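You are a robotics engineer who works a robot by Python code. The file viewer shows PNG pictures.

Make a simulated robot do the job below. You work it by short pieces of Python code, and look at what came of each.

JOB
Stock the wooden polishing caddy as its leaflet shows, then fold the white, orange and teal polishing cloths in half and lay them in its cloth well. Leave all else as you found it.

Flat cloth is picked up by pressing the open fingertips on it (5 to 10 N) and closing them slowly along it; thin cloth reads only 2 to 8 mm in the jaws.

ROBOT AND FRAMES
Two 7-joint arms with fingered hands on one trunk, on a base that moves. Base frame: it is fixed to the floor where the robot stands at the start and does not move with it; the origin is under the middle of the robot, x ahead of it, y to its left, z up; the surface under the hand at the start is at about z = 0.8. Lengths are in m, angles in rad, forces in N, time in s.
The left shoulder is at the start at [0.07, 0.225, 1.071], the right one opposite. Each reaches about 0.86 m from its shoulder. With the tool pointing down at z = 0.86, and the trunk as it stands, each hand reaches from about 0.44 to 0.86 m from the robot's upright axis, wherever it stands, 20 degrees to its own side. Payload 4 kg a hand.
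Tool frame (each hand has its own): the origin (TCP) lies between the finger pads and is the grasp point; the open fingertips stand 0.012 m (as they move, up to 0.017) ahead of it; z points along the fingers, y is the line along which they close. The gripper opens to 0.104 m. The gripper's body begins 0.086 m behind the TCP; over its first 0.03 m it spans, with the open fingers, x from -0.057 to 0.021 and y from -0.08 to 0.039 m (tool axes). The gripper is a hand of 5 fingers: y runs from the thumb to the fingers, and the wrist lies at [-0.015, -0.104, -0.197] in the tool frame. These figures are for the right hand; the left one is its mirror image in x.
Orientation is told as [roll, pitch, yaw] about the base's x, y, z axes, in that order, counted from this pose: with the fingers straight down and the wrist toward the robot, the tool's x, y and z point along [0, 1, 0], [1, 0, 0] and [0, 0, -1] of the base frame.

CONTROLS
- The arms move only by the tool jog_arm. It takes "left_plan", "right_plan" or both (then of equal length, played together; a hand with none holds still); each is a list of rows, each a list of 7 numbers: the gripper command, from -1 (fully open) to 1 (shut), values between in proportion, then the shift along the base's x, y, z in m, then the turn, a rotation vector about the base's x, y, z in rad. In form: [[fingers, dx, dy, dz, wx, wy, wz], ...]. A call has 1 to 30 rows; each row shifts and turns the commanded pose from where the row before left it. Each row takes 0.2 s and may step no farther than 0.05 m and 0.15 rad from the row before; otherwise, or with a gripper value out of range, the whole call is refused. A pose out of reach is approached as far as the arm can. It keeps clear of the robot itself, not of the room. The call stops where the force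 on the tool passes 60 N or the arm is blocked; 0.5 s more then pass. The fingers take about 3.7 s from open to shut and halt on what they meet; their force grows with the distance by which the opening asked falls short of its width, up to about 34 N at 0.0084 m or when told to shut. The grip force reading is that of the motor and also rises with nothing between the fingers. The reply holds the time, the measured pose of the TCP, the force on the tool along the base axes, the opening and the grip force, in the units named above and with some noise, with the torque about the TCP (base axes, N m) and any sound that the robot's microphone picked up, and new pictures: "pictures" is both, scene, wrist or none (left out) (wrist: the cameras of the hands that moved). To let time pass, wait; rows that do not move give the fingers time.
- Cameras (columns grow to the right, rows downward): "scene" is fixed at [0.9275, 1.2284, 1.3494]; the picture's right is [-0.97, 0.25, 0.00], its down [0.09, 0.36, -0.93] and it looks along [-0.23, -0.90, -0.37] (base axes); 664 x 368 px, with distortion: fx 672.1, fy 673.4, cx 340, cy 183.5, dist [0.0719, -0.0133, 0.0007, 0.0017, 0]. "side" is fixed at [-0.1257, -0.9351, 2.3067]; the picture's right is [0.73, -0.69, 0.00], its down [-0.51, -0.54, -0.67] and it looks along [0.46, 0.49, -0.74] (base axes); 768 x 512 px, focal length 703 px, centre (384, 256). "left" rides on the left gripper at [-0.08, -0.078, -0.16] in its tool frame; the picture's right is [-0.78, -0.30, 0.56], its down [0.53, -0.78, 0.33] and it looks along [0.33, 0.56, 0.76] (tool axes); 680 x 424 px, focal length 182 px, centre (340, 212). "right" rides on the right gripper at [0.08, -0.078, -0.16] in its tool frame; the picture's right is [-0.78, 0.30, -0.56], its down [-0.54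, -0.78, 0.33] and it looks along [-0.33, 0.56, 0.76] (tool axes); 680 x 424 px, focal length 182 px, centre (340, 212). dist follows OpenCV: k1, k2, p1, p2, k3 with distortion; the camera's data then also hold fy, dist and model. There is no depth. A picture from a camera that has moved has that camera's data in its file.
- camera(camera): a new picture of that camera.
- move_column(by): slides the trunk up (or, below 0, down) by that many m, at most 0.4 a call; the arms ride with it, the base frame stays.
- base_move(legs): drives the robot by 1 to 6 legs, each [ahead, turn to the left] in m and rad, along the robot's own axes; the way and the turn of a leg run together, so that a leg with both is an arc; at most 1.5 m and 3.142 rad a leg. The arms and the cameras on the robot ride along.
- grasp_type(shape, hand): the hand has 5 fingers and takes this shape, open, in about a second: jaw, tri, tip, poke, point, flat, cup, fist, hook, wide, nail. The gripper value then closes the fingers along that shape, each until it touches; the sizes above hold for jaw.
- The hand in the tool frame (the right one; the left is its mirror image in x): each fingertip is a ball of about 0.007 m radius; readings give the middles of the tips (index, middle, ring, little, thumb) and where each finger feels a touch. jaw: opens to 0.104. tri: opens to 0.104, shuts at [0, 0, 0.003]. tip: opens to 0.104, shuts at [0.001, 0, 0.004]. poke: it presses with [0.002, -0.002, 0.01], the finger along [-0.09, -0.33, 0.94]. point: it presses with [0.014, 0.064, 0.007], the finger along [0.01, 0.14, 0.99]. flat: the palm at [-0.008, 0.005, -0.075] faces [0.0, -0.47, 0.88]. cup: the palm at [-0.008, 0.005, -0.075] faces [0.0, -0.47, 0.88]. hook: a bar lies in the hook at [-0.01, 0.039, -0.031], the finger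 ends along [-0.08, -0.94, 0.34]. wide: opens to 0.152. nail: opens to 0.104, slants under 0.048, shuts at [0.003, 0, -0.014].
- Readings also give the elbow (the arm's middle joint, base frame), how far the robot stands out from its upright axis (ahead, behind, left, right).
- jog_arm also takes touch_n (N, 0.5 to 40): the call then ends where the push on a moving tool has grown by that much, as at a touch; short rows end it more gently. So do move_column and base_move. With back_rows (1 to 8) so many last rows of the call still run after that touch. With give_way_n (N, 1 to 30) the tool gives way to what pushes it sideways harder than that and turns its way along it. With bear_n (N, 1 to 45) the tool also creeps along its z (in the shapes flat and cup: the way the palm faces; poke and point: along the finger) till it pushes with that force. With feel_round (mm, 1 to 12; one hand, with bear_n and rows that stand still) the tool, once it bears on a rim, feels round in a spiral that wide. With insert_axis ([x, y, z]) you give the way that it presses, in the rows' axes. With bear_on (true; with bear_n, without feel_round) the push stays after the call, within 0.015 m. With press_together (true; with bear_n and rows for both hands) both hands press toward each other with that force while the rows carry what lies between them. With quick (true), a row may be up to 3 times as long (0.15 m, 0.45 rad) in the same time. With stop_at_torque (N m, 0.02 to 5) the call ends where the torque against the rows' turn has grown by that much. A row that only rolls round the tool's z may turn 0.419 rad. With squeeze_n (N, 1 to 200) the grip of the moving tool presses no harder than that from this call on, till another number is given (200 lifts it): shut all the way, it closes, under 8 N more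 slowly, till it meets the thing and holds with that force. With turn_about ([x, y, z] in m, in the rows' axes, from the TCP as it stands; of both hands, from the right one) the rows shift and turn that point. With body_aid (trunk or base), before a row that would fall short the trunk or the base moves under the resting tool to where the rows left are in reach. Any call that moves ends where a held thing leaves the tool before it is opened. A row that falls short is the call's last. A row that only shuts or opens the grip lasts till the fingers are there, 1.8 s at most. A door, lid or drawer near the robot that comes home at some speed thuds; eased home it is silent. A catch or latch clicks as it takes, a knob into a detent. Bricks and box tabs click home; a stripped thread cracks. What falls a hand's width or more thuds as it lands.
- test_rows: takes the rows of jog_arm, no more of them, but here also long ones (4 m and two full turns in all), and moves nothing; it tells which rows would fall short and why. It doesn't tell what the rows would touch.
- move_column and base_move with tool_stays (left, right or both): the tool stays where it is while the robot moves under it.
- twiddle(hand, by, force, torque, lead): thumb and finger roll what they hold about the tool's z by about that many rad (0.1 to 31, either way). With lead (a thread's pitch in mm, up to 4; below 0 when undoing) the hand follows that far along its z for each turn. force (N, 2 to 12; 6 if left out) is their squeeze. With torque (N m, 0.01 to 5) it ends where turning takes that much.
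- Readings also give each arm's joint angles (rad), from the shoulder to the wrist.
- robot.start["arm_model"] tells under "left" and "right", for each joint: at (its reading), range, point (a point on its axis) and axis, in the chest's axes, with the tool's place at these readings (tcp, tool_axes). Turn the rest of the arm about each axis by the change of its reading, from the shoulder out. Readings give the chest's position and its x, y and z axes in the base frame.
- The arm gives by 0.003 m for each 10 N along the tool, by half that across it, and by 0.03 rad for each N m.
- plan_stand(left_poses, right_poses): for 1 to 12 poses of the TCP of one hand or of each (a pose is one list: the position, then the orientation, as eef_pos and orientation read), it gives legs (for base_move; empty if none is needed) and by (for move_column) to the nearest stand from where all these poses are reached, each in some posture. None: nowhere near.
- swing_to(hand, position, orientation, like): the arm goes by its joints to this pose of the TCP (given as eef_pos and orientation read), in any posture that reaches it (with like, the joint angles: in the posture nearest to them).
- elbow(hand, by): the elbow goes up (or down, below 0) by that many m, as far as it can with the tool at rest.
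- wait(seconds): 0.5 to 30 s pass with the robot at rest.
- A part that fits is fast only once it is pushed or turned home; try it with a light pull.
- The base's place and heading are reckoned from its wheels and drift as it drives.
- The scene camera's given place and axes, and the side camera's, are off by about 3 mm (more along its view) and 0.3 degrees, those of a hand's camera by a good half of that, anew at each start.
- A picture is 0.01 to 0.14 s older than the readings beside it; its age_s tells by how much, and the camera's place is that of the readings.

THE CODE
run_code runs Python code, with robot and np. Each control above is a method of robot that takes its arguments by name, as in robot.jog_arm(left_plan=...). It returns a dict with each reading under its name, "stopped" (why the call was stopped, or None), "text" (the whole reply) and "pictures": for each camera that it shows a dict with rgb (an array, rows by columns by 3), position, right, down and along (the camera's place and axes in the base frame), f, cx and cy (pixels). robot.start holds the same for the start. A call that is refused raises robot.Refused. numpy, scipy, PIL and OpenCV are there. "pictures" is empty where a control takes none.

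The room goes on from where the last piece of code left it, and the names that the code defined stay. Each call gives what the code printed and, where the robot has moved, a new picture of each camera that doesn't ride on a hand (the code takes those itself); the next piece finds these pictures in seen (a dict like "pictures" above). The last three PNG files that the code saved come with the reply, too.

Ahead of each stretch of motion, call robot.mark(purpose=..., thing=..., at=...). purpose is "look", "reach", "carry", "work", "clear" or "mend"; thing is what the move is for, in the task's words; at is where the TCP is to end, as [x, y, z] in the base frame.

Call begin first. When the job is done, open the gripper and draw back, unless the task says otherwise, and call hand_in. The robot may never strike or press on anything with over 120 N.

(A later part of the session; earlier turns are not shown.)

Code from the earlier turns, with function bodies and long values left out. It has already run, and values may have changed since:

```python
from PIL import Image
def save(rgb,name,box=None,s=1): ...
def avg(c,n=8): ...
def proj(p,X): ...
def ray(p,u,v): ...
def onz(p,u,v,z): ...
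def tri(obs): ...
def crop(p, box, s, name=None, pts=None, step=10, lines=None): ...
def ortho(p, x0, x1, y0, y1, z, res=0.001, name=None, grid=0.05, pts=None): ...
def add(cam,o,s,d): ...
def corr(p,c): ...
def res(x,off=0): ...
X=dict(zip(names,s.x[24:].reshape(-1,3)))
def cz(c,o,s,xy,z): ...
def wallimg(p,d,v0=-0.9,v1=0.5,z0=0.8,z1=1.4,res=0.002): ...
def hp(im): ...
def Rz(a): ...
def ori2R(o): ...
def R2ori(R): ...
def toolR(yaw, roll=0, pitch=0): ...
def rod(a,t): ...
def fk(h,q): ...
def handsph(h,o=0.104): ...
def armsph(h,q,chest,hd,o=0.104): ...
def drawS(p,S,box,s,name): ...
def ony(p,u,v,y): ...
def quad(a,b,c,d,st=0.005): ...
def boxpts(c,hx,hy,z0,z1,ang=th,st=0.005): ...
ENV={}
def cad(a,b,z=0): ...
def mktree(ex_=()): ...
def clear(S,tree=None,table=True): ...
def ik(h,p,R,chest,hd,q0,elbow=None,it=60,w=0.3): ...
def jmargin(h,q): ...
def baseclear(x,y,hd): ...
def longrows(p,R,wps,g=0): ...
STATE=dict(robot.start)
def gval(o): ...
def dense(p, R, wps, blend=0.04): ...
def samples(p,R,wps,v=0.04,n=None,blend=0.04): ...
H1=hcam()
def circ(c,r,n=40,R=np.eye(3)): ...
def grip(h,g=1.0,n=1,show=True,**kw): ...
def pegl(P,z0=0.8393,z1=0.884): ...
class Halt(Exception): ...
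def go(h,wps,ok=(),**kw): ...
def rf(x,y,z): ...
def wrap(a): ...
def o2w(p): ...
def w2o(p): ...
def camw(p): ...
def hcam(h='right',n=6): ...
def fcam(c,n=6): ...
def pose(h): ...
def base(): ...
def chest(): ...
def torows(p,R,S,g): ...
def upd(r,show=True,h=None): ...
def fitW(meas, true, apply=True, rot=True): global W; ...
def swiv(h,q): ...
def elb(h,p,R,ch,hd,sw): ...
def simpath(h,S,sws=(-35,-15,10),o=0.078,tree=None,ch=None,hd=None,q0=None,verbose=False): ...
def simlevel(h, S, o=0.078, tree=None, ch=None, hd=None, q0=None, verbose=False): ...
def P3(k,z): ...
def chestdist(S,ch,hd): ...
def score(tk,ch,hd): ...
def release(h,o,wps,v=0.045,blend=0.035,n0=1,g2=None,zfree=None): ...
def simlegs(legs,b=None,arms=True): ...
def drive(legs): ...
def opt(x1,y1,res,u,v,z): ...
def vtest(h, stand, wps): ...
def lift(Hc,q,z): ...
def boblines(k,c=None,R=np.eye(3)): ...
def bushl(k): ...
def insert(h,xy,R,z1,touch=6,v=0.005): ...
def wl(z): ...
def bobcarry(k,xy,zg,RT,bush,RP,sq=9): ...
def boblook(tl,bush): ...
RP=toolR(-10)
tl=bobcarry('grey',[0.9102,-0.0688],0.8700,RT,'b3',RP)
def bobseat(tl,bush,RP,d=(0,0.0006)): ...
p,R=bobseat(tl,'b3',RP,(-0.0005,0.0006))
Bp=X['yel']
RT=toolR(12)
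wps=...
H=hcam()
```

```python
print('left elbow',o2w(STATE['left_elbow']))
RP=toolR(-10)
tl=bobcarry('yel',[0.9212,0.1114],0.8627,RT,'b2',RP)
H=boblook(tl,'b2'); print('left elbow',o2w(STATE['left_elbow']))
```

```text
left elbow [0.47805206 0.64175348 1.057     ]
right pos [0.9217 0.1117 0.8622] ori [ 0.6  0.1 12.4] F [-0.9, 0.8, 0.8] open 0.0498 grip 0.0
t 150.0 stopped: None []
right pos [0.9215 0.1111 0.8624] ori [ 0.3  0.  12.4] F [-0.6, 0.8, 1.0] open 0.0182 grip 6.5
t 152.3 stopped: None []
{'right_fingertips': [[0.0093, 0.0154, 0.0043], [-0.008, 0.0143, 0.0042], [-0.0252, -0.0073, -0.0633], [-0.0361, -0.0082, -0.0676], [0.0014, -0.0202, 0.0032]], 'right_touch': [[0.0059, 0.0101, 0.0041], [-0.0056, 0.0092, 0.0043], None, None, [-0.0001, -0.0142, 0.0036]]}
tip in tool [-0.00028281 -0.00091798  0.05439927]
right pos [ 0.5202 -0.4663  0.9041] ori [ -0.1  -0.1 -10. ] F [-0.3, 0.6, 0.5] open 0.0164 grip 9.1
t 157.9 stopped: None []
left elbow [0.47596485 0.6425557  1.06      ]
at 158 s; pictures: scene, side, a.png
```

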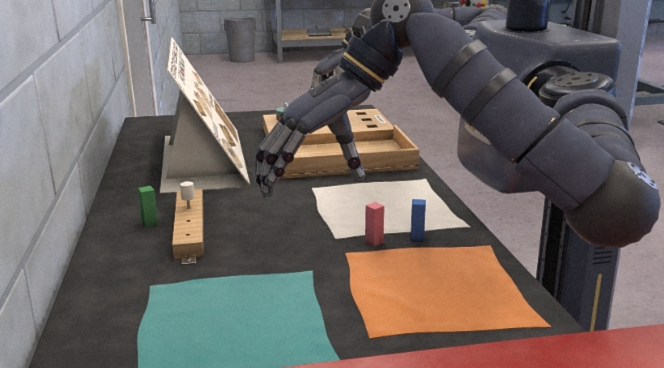

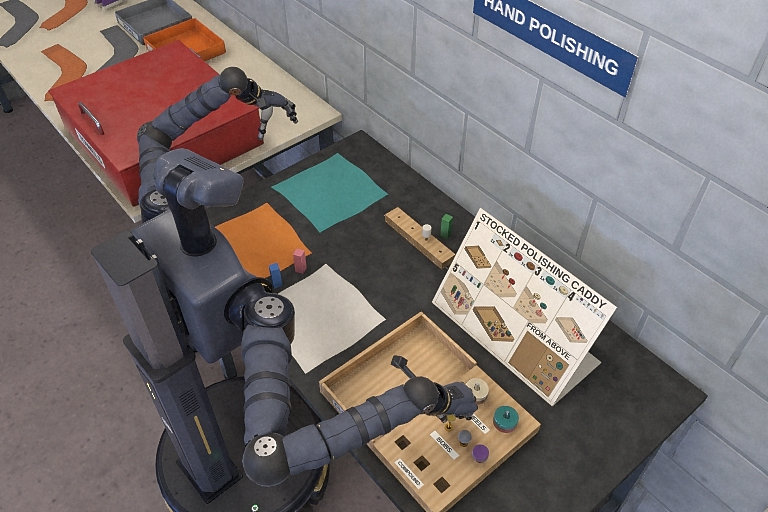

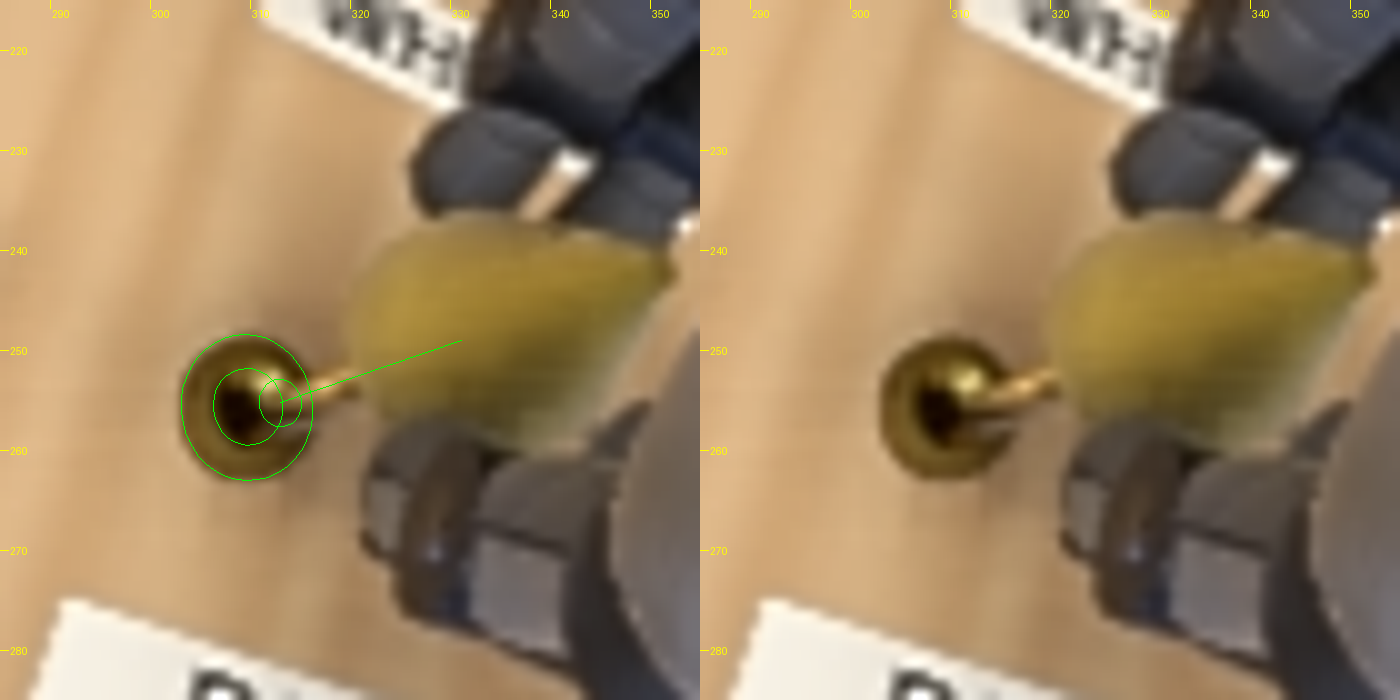

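```python
p,R=bobseat(tl,'b2',RP,(0.0014,0.0008))
ENV['yel']=boxpts(X['b2'],.012,.012,0.855,0.90); TREE=mktree()
Bp=X['white']; RT=toolR(8)
wps=[(np.r_[p[:2],0.955],R,0.03),([0.68,-0.14,0.96],toolR(0),0.12),(np.r_[Bp[:2]+[-0.015,-0.005],0.95],RT,0.025),(np.r_[Bp[:2]+[0.001,0],0.903],RT)]
robot.mark(purpose='reach',thing='white bob',at=[float(a) for a in w2o(np.r_[Bp[:2],0.87])])
r=release('right',0.047,wps)
H=hcam()
def sq(c,a,hw=0.012):
    return [np.array(c)+Rz(np.radians(a))@np.array([sx*hw,sy*hw,0]) for sx,sy in[(1,1),(1,-1),(-1,-1),(-1,1),(1,1)]]
crop(H,(270,170,400,300),8,'a.png',lines=boblines('white')+[sq(X['green'],18),sq(P3('green',0.8),18)])
crop(fcam('side'),(420,380,540,480),9,'b.png',lines=boblines('yel',np.r_[X['b2'][:2],0.858]))
ortho(H1,0.96,1.02,-0.05,0.01,0.8745,0.0001,'c.png',grid=0.01,pts=sq(X['green'],18))
```

```text
right pos [ 0.5224 -0.4643  0.8682] ori [  0.3  -0.1 -10. ] F [-0.7, -0.1, 2.6] open 0.0164 grip 9.4
t 160.7 stopped: stopped in row 10 (right hand): the force on the tool changed by as much as was asked; the commanded pose now lies on the row's line, as far along as the tool got []
tip z 0.8138
right pos [ 0.914  -0.0097  0.9018] ori [0.  0.2 7.8] F [-0.2, 1.5, 0.9] open 0.0464 grip 0.0
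t 166.2 stopped: None []
at 166 s; pictures: scene, side, a.png, b.png, c.png
```

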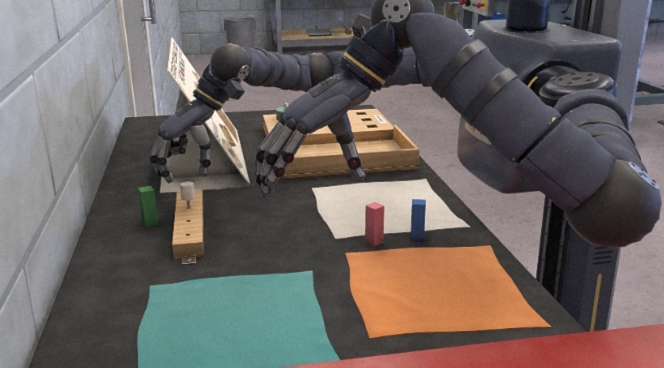

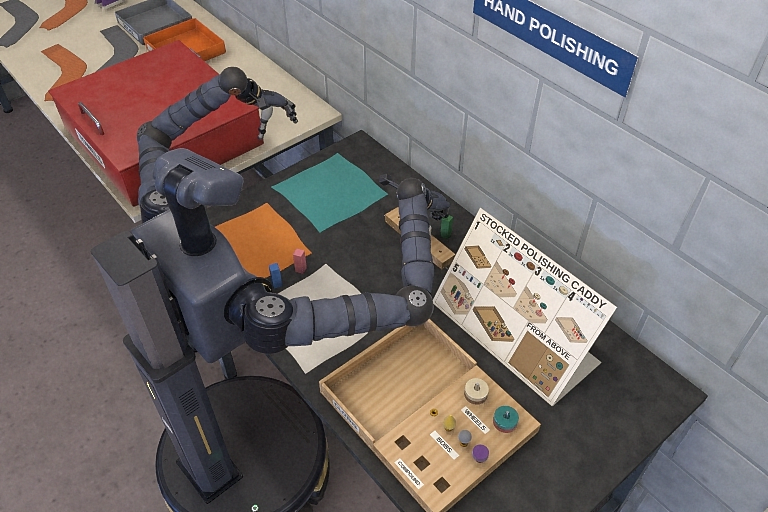

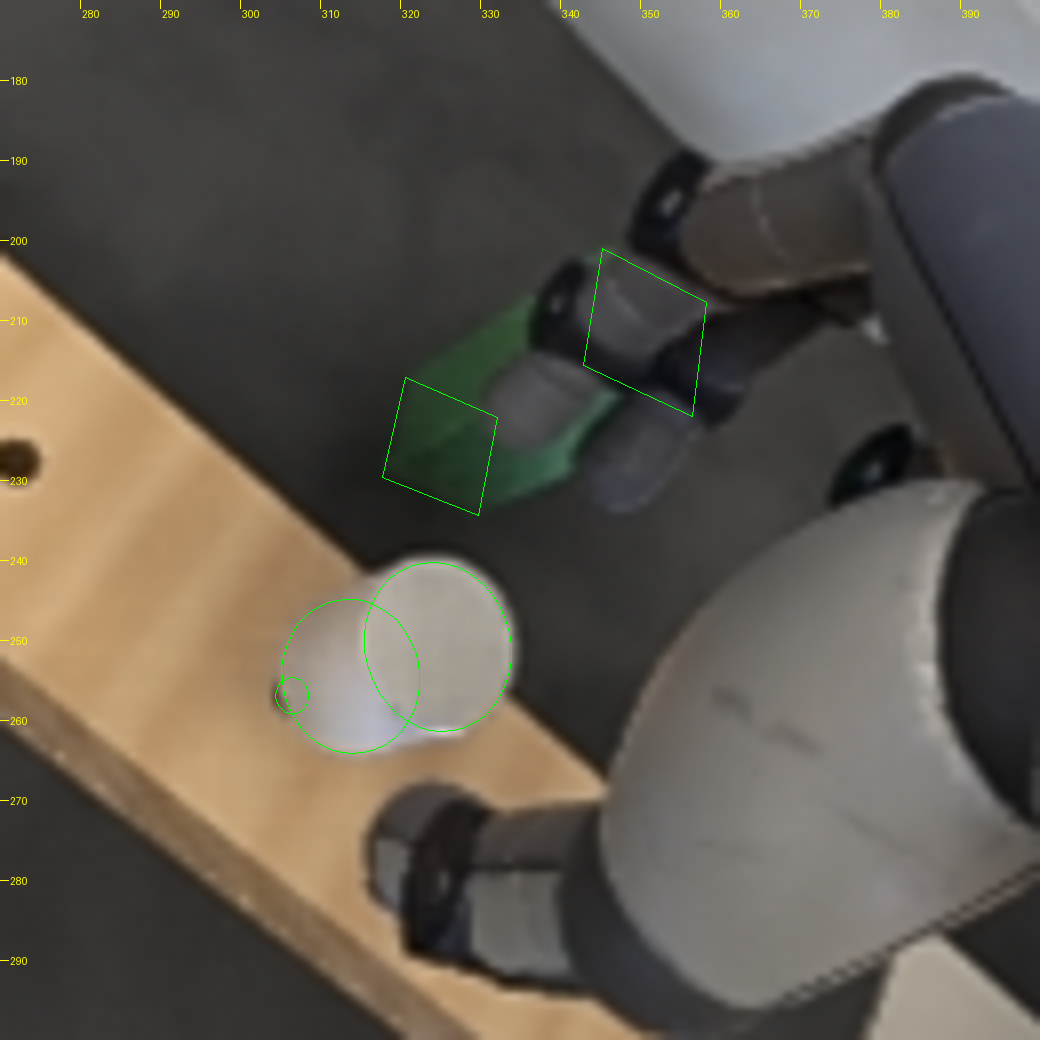

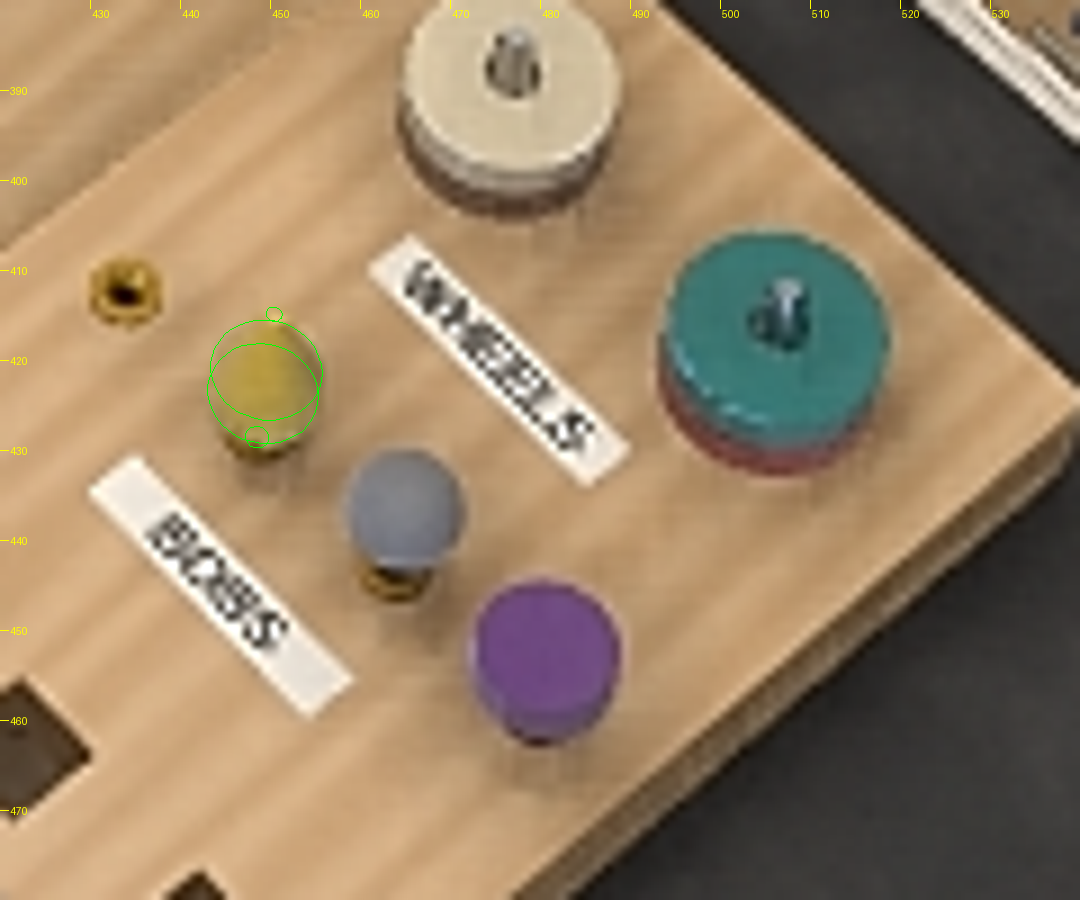

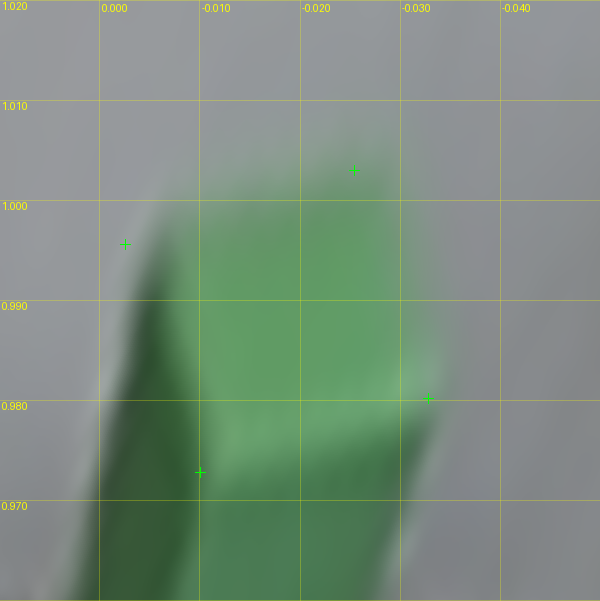

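```python
RP=toolR(-10)
tl=bobcarry('white',[0.9134,-0.0088],0.8705,RT,'b1',RP)
H=boblook(tl,'b1'); print(STATE['right_joint angles'])
```

```text
right pos [ 0.9136 -0.0087  0.8701] ori [0.  0.2 7.8] F [0.2, 0.8, 0.5] open 0.0464 grip 0.0
t 167.5 stopped: None []
right pos [ 0.9137 -0.0087  0.8702] ori [0.  0.2 7.8] F [0.3, 0.7, 0.6] open 0.0184 grip 9.2
t 169.7 stopped: None []
{'right_fingertips': [[0.0087, 0.0157, 0.0045], [-0.0089, 0.015, 0.004], [-0.0256, -0.0074, -0.0629], [-0.0361, -0.0069, -0.0676], [0.0005, -0.0153, 0.0033]], 'right_touch': [[0.0058, 0.0112, 0.004], [-0.0064, 0.0109, 0.0044], None, None, [0.0005, -0.0109, 0.0028]]}
tip in tool [-0.00016723 -0.00086961  0.06220289]
right pos [ 0.5226 -0.4163  0.911 ] ori [-0.3 -0.3 -9.9] F [-0.4, 0.3, 0.0] open 0.0168 grip 9.3
t 174.8 stopped: None []
[1.442, 2.285, -1.4, 2.196, 1.628, -0.932, 0.08]
at 175 s; pictures: scene, side, a.png
```

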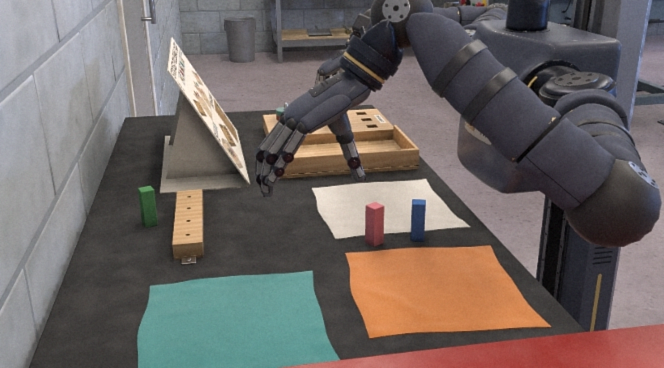

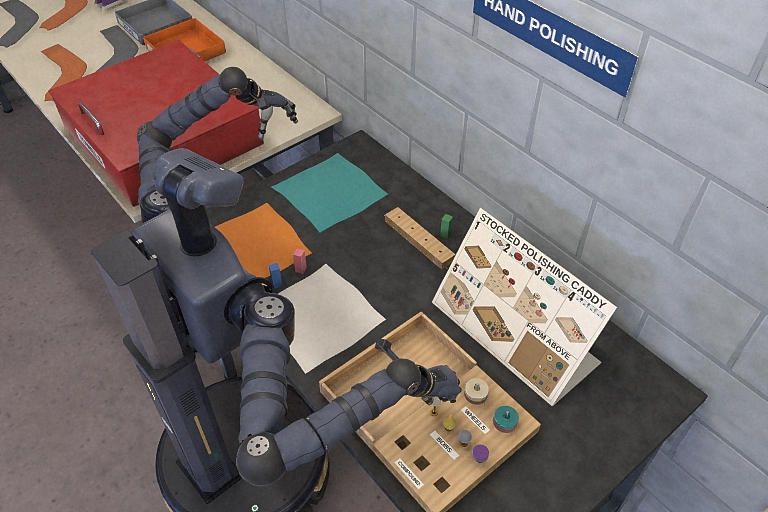

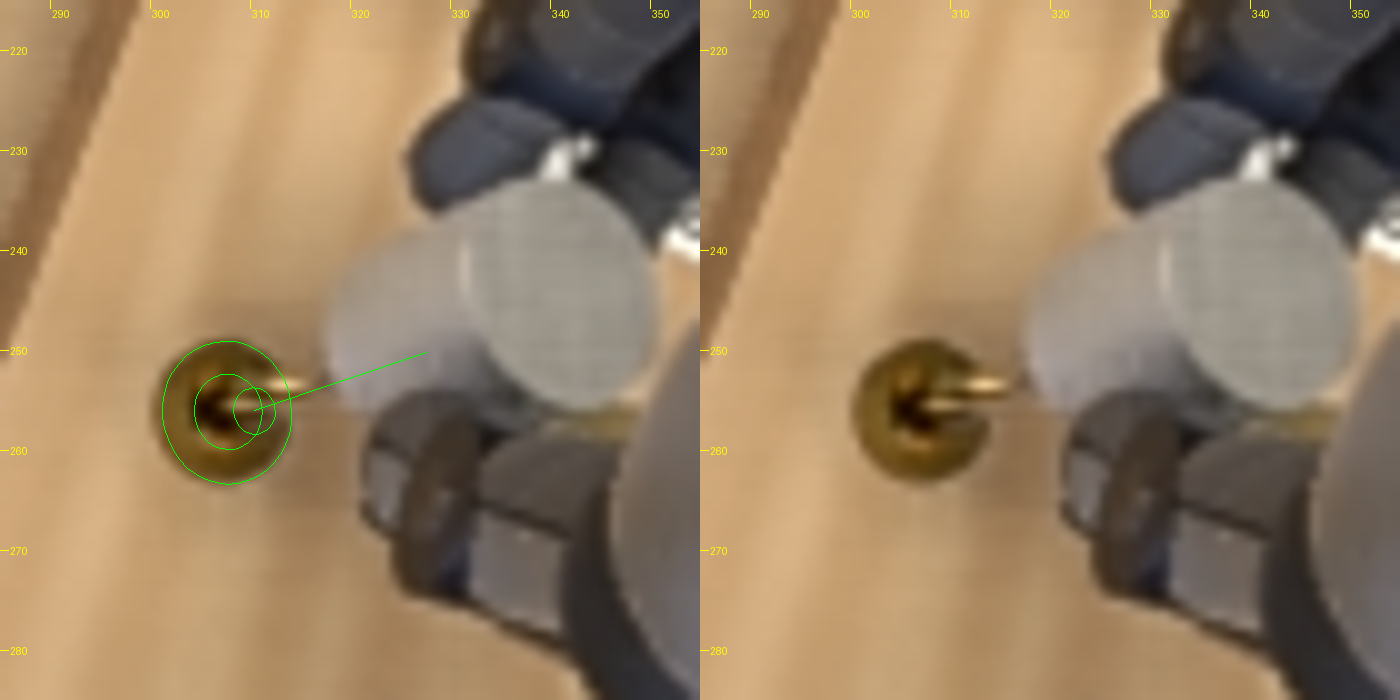

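```python
p,R=bobseat(tl,'b1',RP,(-0.0003,0.0004))
ENV['white']=boxpts(X['b1'],.012,.012,0.855,0.887); TREE=mktree()
Bp=X['green']; RT=toolR(17)
wps=[(np.r_[p[:2],0.95],R,0.03),([0.70,-0.13,0.955],toolR(3),0.12),(np.r_[Bp[:2]+[-0.015,-0.005],0.945],RT,0.025),(np.r_[Bp[:2],0.897],RT)]
simlevel('right',samples(p,R,wps,0.045)[3:],o=0.05)
robot.mark(purpose='reach',thing='green compound bar',at=[float(a) for a in w2o(np.r_[Bp[:2],0.866])])
r=release('right',0.047,wps)
H=hcam()
crop(H,(270,190,390,310),8,'a.png',lines=[sq(X['green'],17),sq(P3('green',0.8),17)])
crop(fcam('side'),(410,380,530,480),9,'b.png',lines=boblines('white',np.r_[X['b1'][:2],0.858]))
ortho(H,0.96,1.02,-0.05,0.01,0.8745,0.0001,'c.png',grid=0.01,pts=sq(X['green'],17))
```

```text
right pos [ 0.5242 -0.4159  0.8751] ori [ 0.2  0.1 -9.9] F [-0.7, 0.6, 4.5] open 0.0164 grip 9.6
t 177.2 stopped: None []
tip z 0.8129
level hand 0.019 (sph 1,row 14) arm 0.074 (sph 27,row 14) jm 0.12 (j4,row 3) err 0.0000 D 0.27..0.58
right pos [ 0.9873 -0.0172  0.8951] ori [-0.   0.1 17.1] F [0.0, 1.5, 1.0] open 0.0458 grip 0.1
t 183.5 stopped: None []
at 184 s; pictures: scene, side, a.png, b.png, c.png
```

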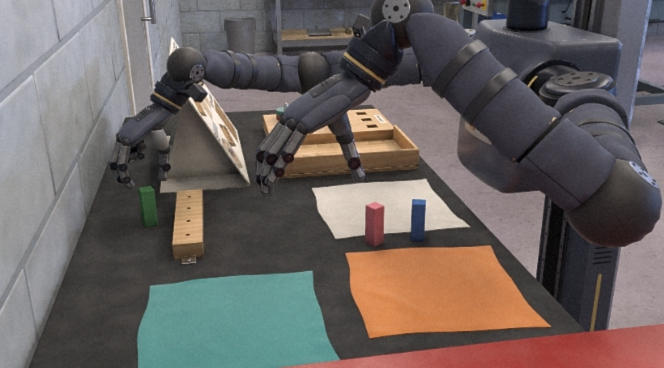

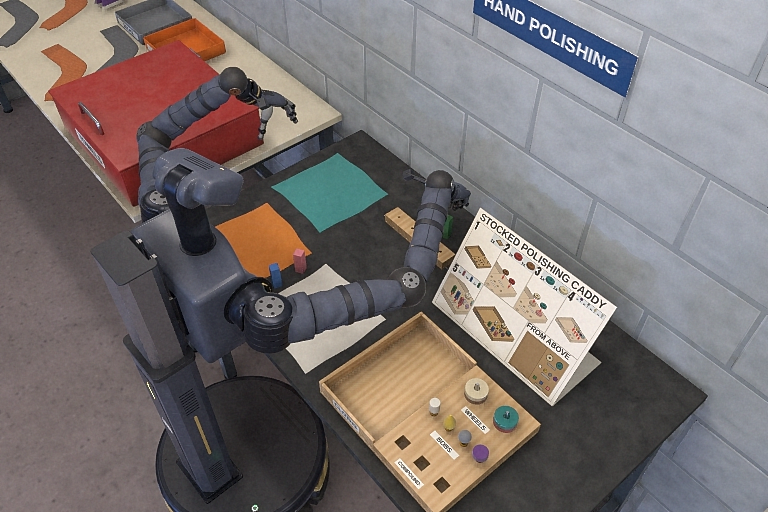

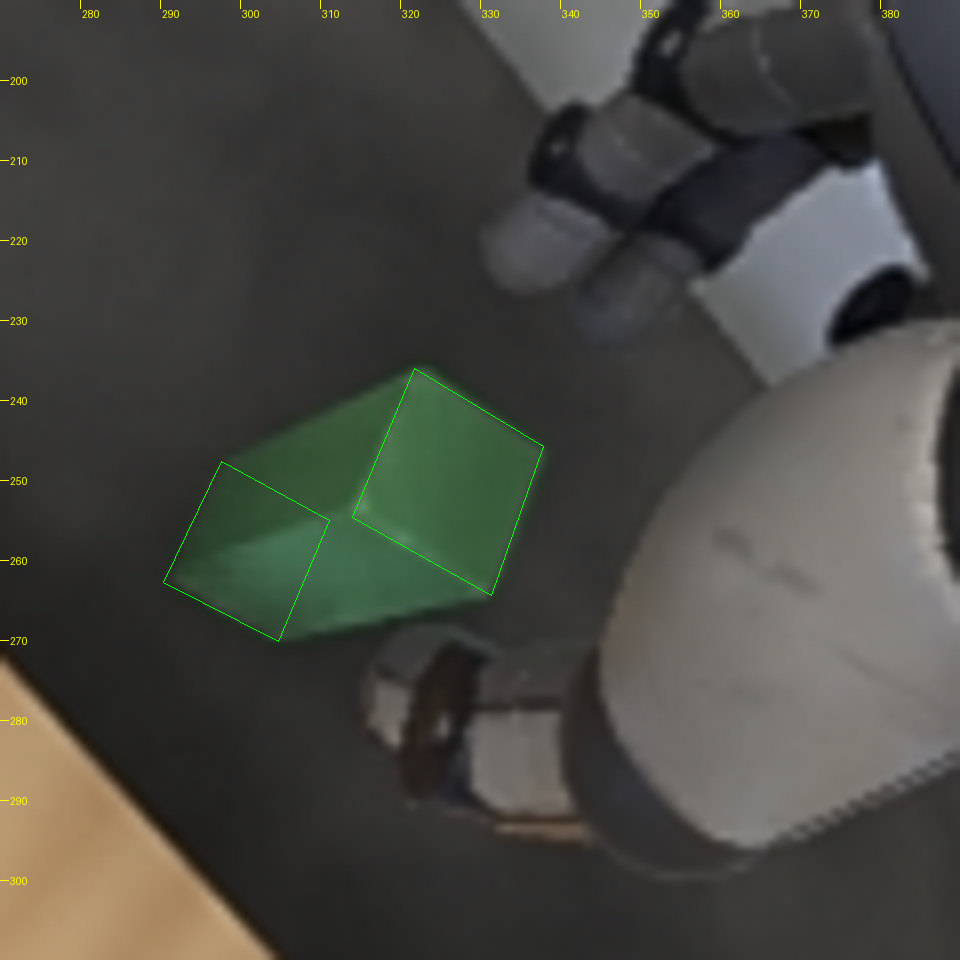

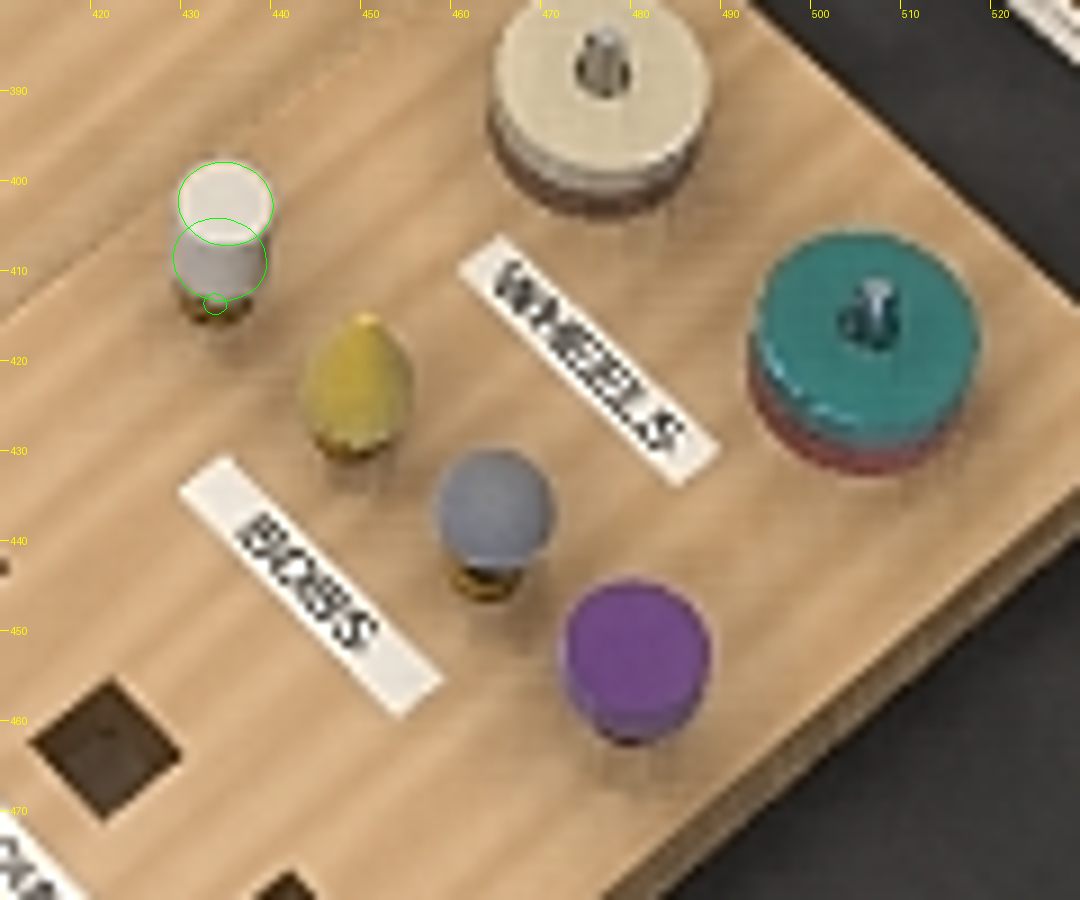

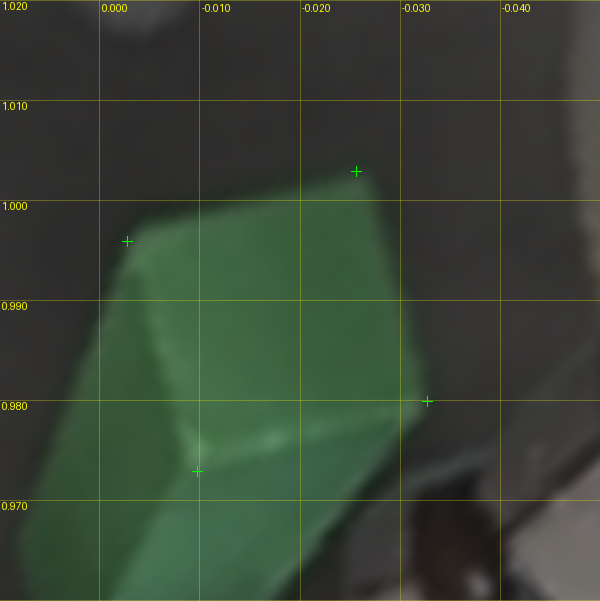

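```python
X['green'][:2]=[0.988,-0.018]; RT=toolR(14.5)
r=go('right',[([0.9885,-0.0178,0.866],RT)],v=0.012)
r=grip('right',1.0,3,squeeze_n=12)
pg,Rg=pose('right')
def barlines(p,R,bl,da=0):
    # bl: bar's foot centre in tool frame
    L=[]
    for z in (0,-0.0745):
        L.append([p+R@(bl+Rz(da)@np.array([sx*0.012,sy*0.012,z])) for sx,sy in[(1,1),(1,-1),(-1,-1),(-1,1),(1,1)]])
    return L
bl=Rg.T@(P3('green',0.8)-pg); print(bl)
robot.mark(purpose='carry',thing='green compound bar',at=[float(a) for a in w2o(P3('s1',0.88))])
r=go('right',[(pg+[0,0,0.06],RT,0.03),(pg+[-0.05,-0.01,0.10],RT)],v=0.035)
drive([[-0.19,0]])
H=hcam(); p,R=pose('right')
crop(H,(270,200,370,300),10,'a.png',lines=barlines(p,R,bl))
ortho(H,0.3,1.05,-0.65,0.55,0.8015,0.0008,'b.png',pts=[X[k] for k in('wNL','wFL','wFR','wNR','oNR','oFR','oNL','oFL','tNR','tFL','tFR')])
```

```text
right pos [ 0.9885 -0.0182  0.8653] ori [-0.1  0.1 14.5] F [-1.1, 0.7, -0.1] open 0.0458 grip 0.0
t 184.9 stopped: None []
right pos [ 0.9886 -0.0181  0.8655] ori [-0.1  0.1 14.7] F [-1.4, 1.0, -0.2] open 0.0192 grip 11.8
t 187.0 stopped: None []
{'right_fingertips': [[0.0091, 0.0173, 0.0038], [-0.0089, 0.0158, 0.0039], [-0.0243, -0.0072, -0.063], [-0.0357, -0.0071, -0.0682], [-0.0004, -0.0182, 0.0033]], 'right_touch': [[0.0094, 0.0113, 0.0045], [-0.0089, 0.0118, 0.004], None, None, [-0.0001, -0.0136, 0.0038]]}
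[ 0.00042194 -0.00046473  0.06550035]
right pos [ 0.9386 -0.0287  0.9659] ori [-0.1  0.  14.5] F [0.3, 1.0, -1.2] open 0.0192 grip 11.9
t 188.7 stopped: None []
stopped None base [0.059 0.127] -1.5
at 190 s; pictures: scene, side, a.png, b.png
```

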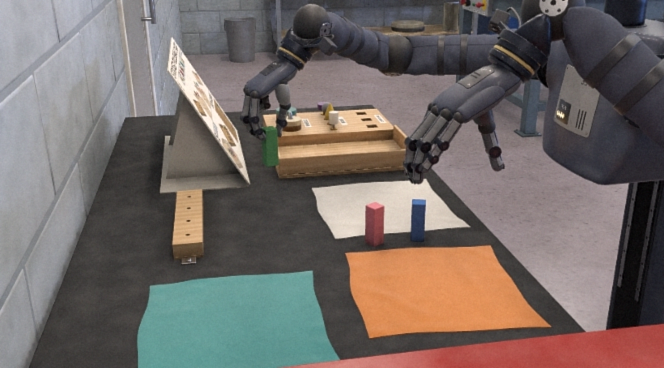

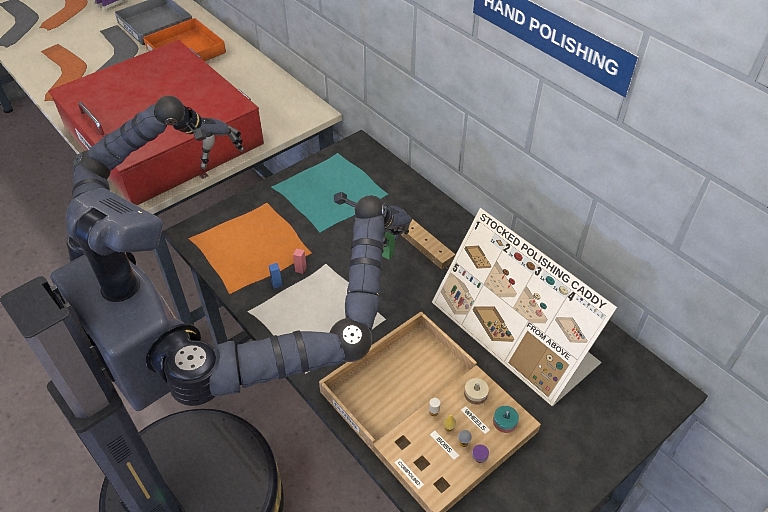

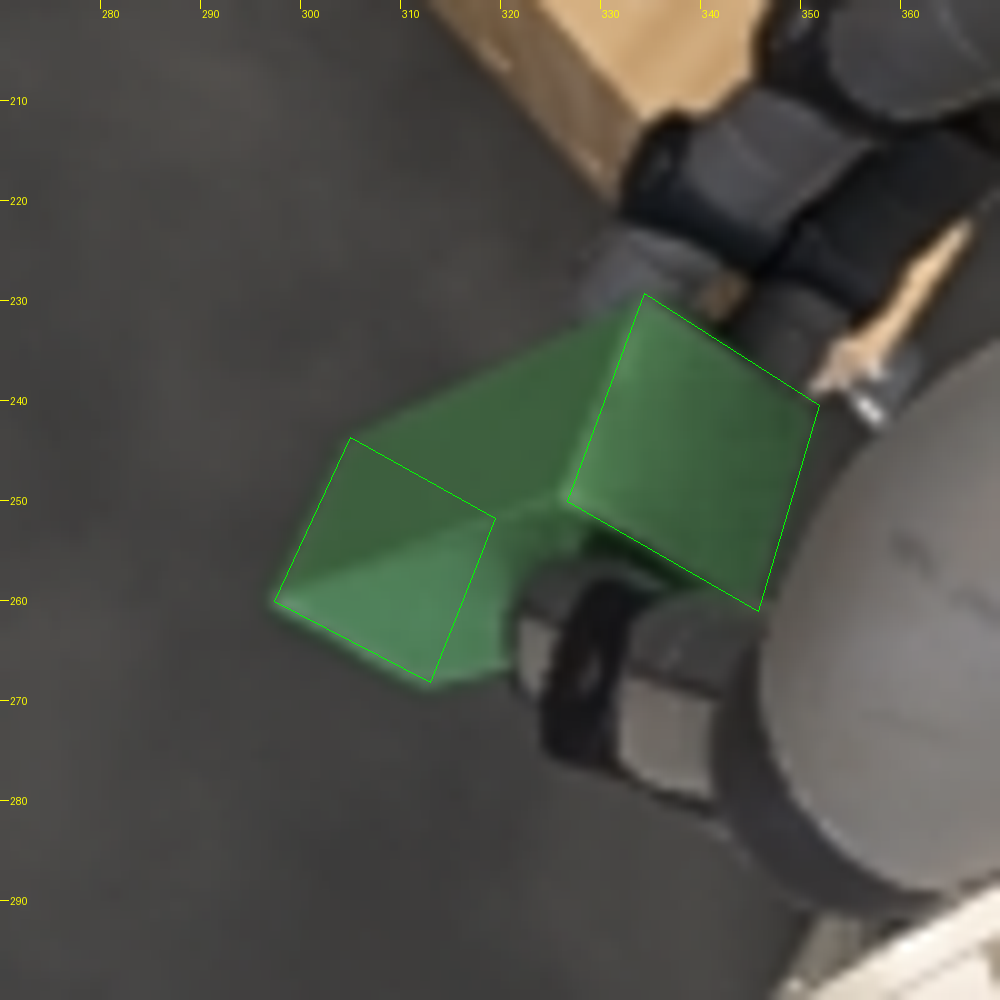

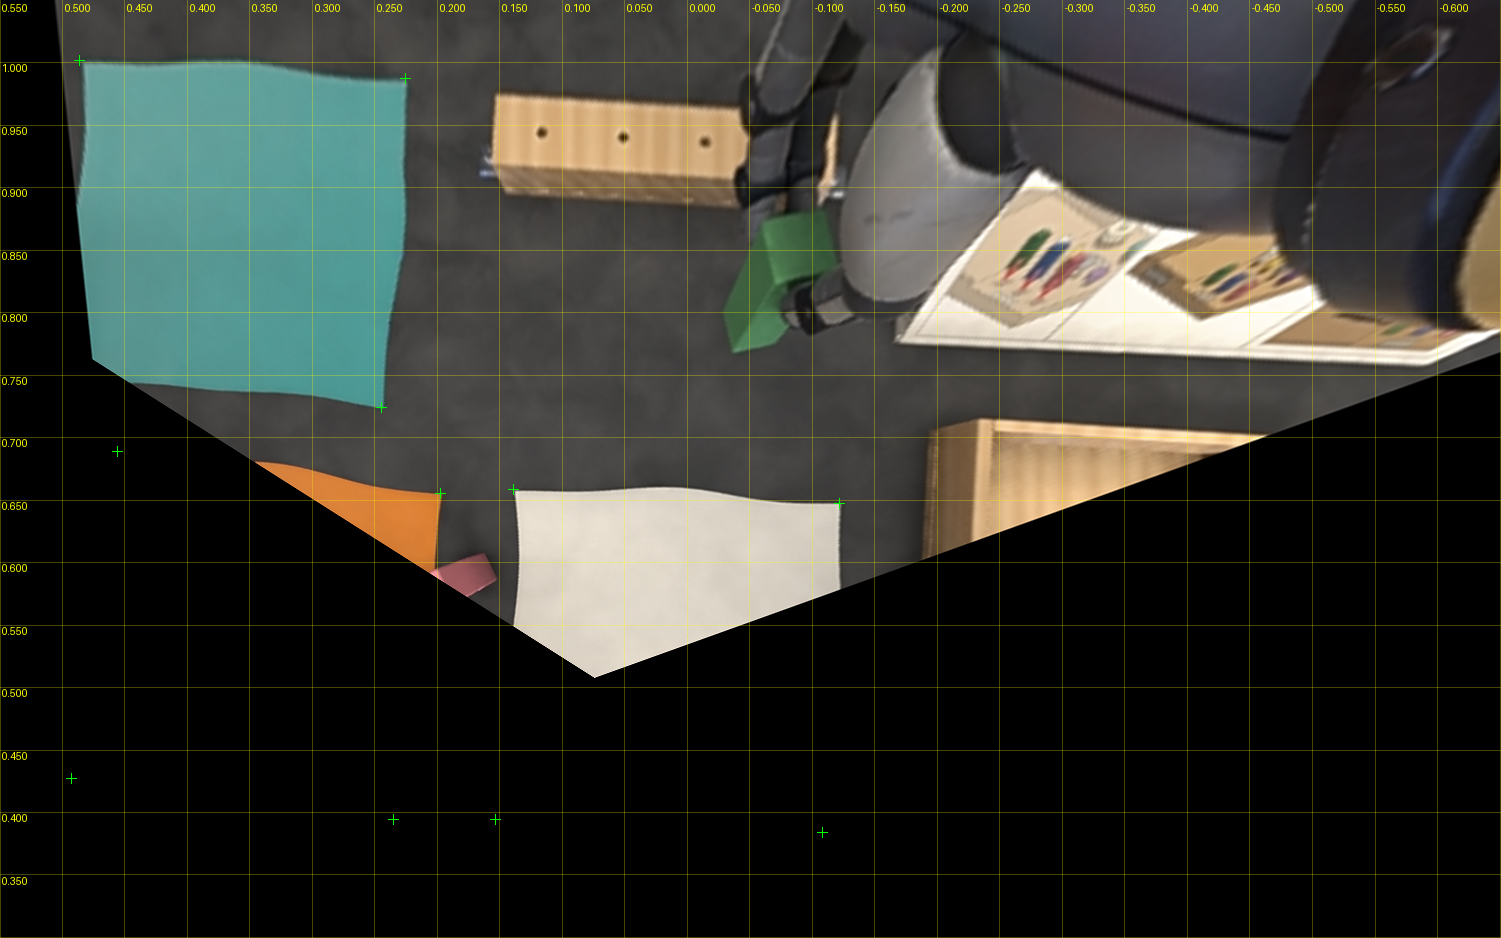

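```python
RP=toolR(-3.45)
def barover(k,bl,via,RP=RP):
    t=X[k][:2]-(RP@bl)[:2]
    wps=list(via)+[(np.r_[t+[0.0,0.025],0.8393+bl[2]+0.065],RP,0.03),(np.r_[t,0.8393+0.007+bl[2]],RP)]
    r=go('right',wps,v=0.045)
def barlook(k,bl,da=0):
    H=hcam('right',10); p,R=pose('right')
    a=crop(H,(275,220,355,290),10,lines=barlines(p,R,bl,da)[:1]+[sq(X[k],-3.45,0.0135)]); b=crop(H,(275,220,355,290),10)
    im=Image.new('RGB',(1600,700)); im.paste(a,(0,0)); im.paste(b,(800,0)); im.save('a.png')
    ortho(H,0.34,0.52,-0.60,-0.34,0.8393,0.0002,'b.png',grid=0.02,pts=sum([sq(X[s],-3.45,0.0135) for s in('s1','s2','s3')],[])+[X['lB'],X['lC']])
    return H
barover('s1',bl,[([0.50,-0.22,0.965],toolR(3),0.1)])
H=barlook('s1',bl)
```

```text
right pos [ 0.4153 -0.421   0.9131] ori [-0.1  0.  -3.5] F [-0.5, 0.1, -0.5] open 0.0192 grip 11.9
t 193.8 stopped: None []
at 194 s; pictures: scene, side, a.png, b.png
```

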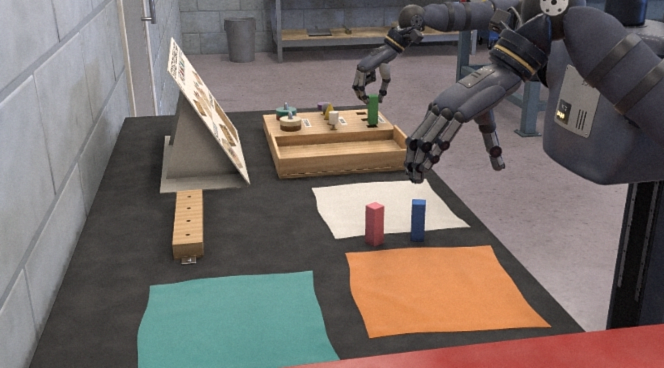

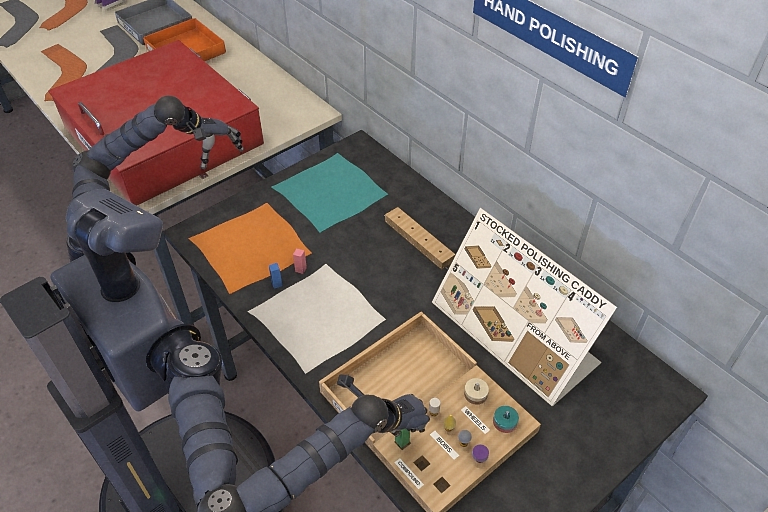

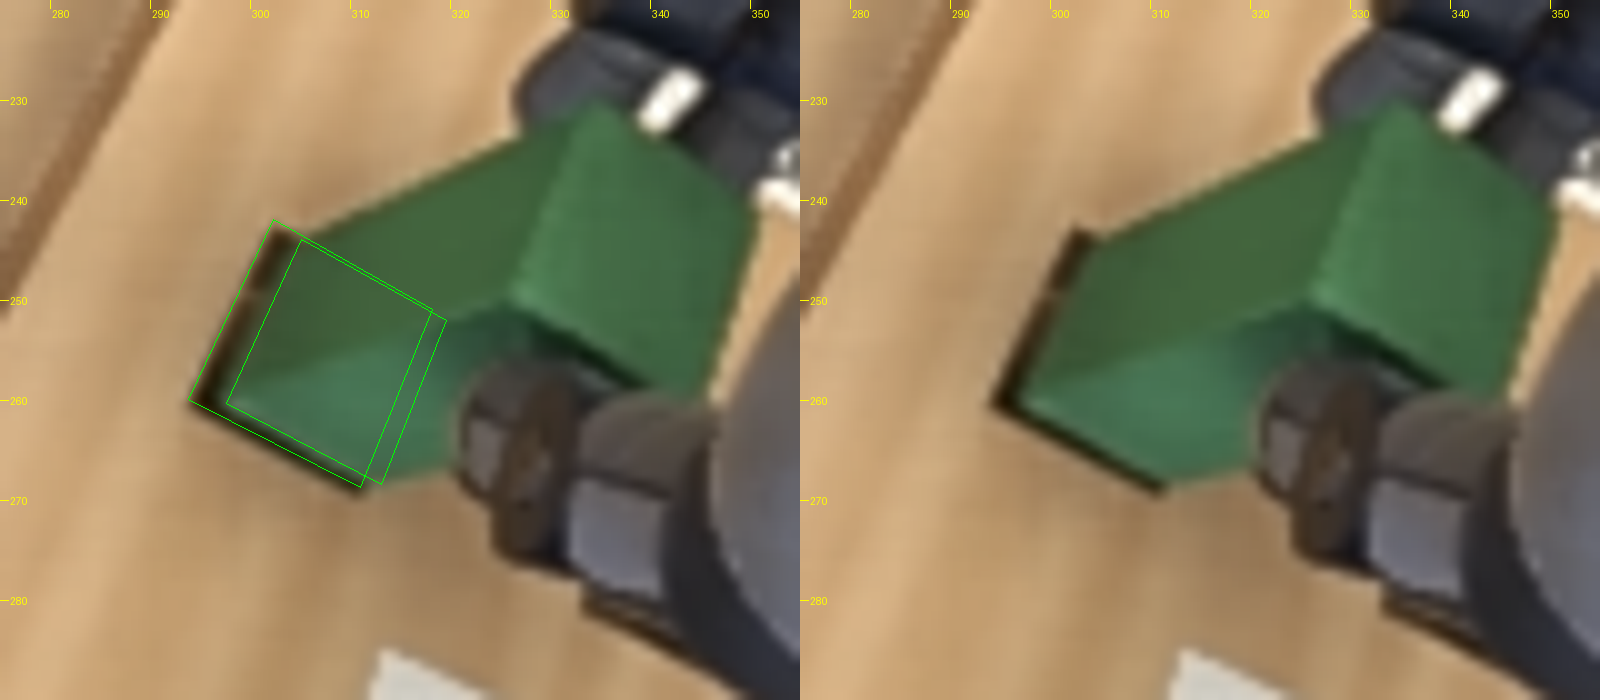

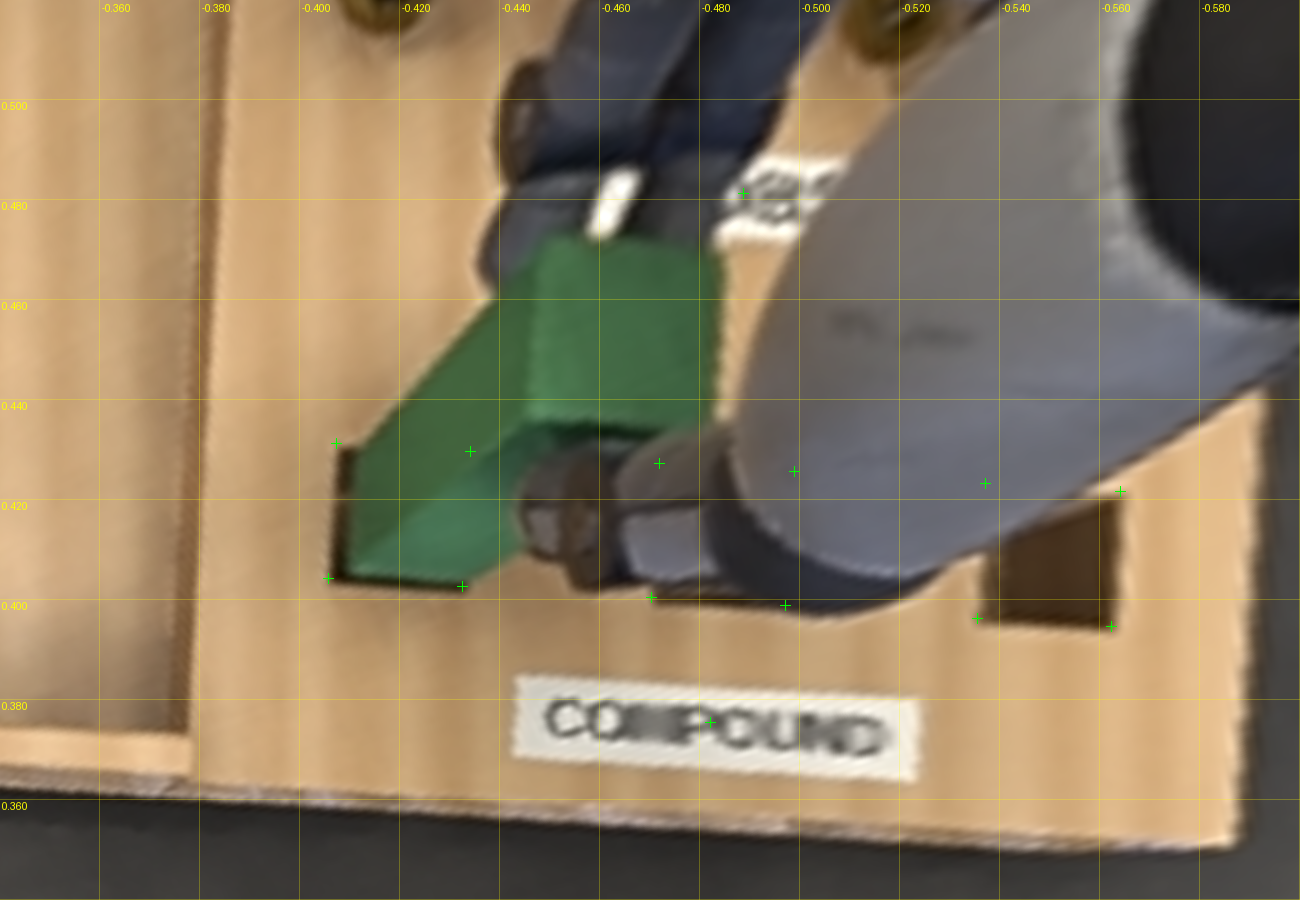

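```python
DH=np.array([-0.0010,-0.0002])
bl2=bl+[0.0007,-0.0006,0]
t=X['s1'][:2]+DH-(RP@bl2)[:2]; print(t)
p,R=insert('right',t,RP,0.8105+bl[2])
print('foot z',p[2]-bl[2])
H=barlook('s1',bl2)
```

```text
[ 0.41703617 -0.42127702]
right pos [ 0.4175 -0.4202  0.8775] ori [-0.1  0.  -3.3] F [-0.5, 0.8, 2.4] open 0.0176 grip 11.6
t 196.1 stopped: None []
foot z 0.8119996524257241
at 196 s; pictures: scene, side, a.png, b.png
```

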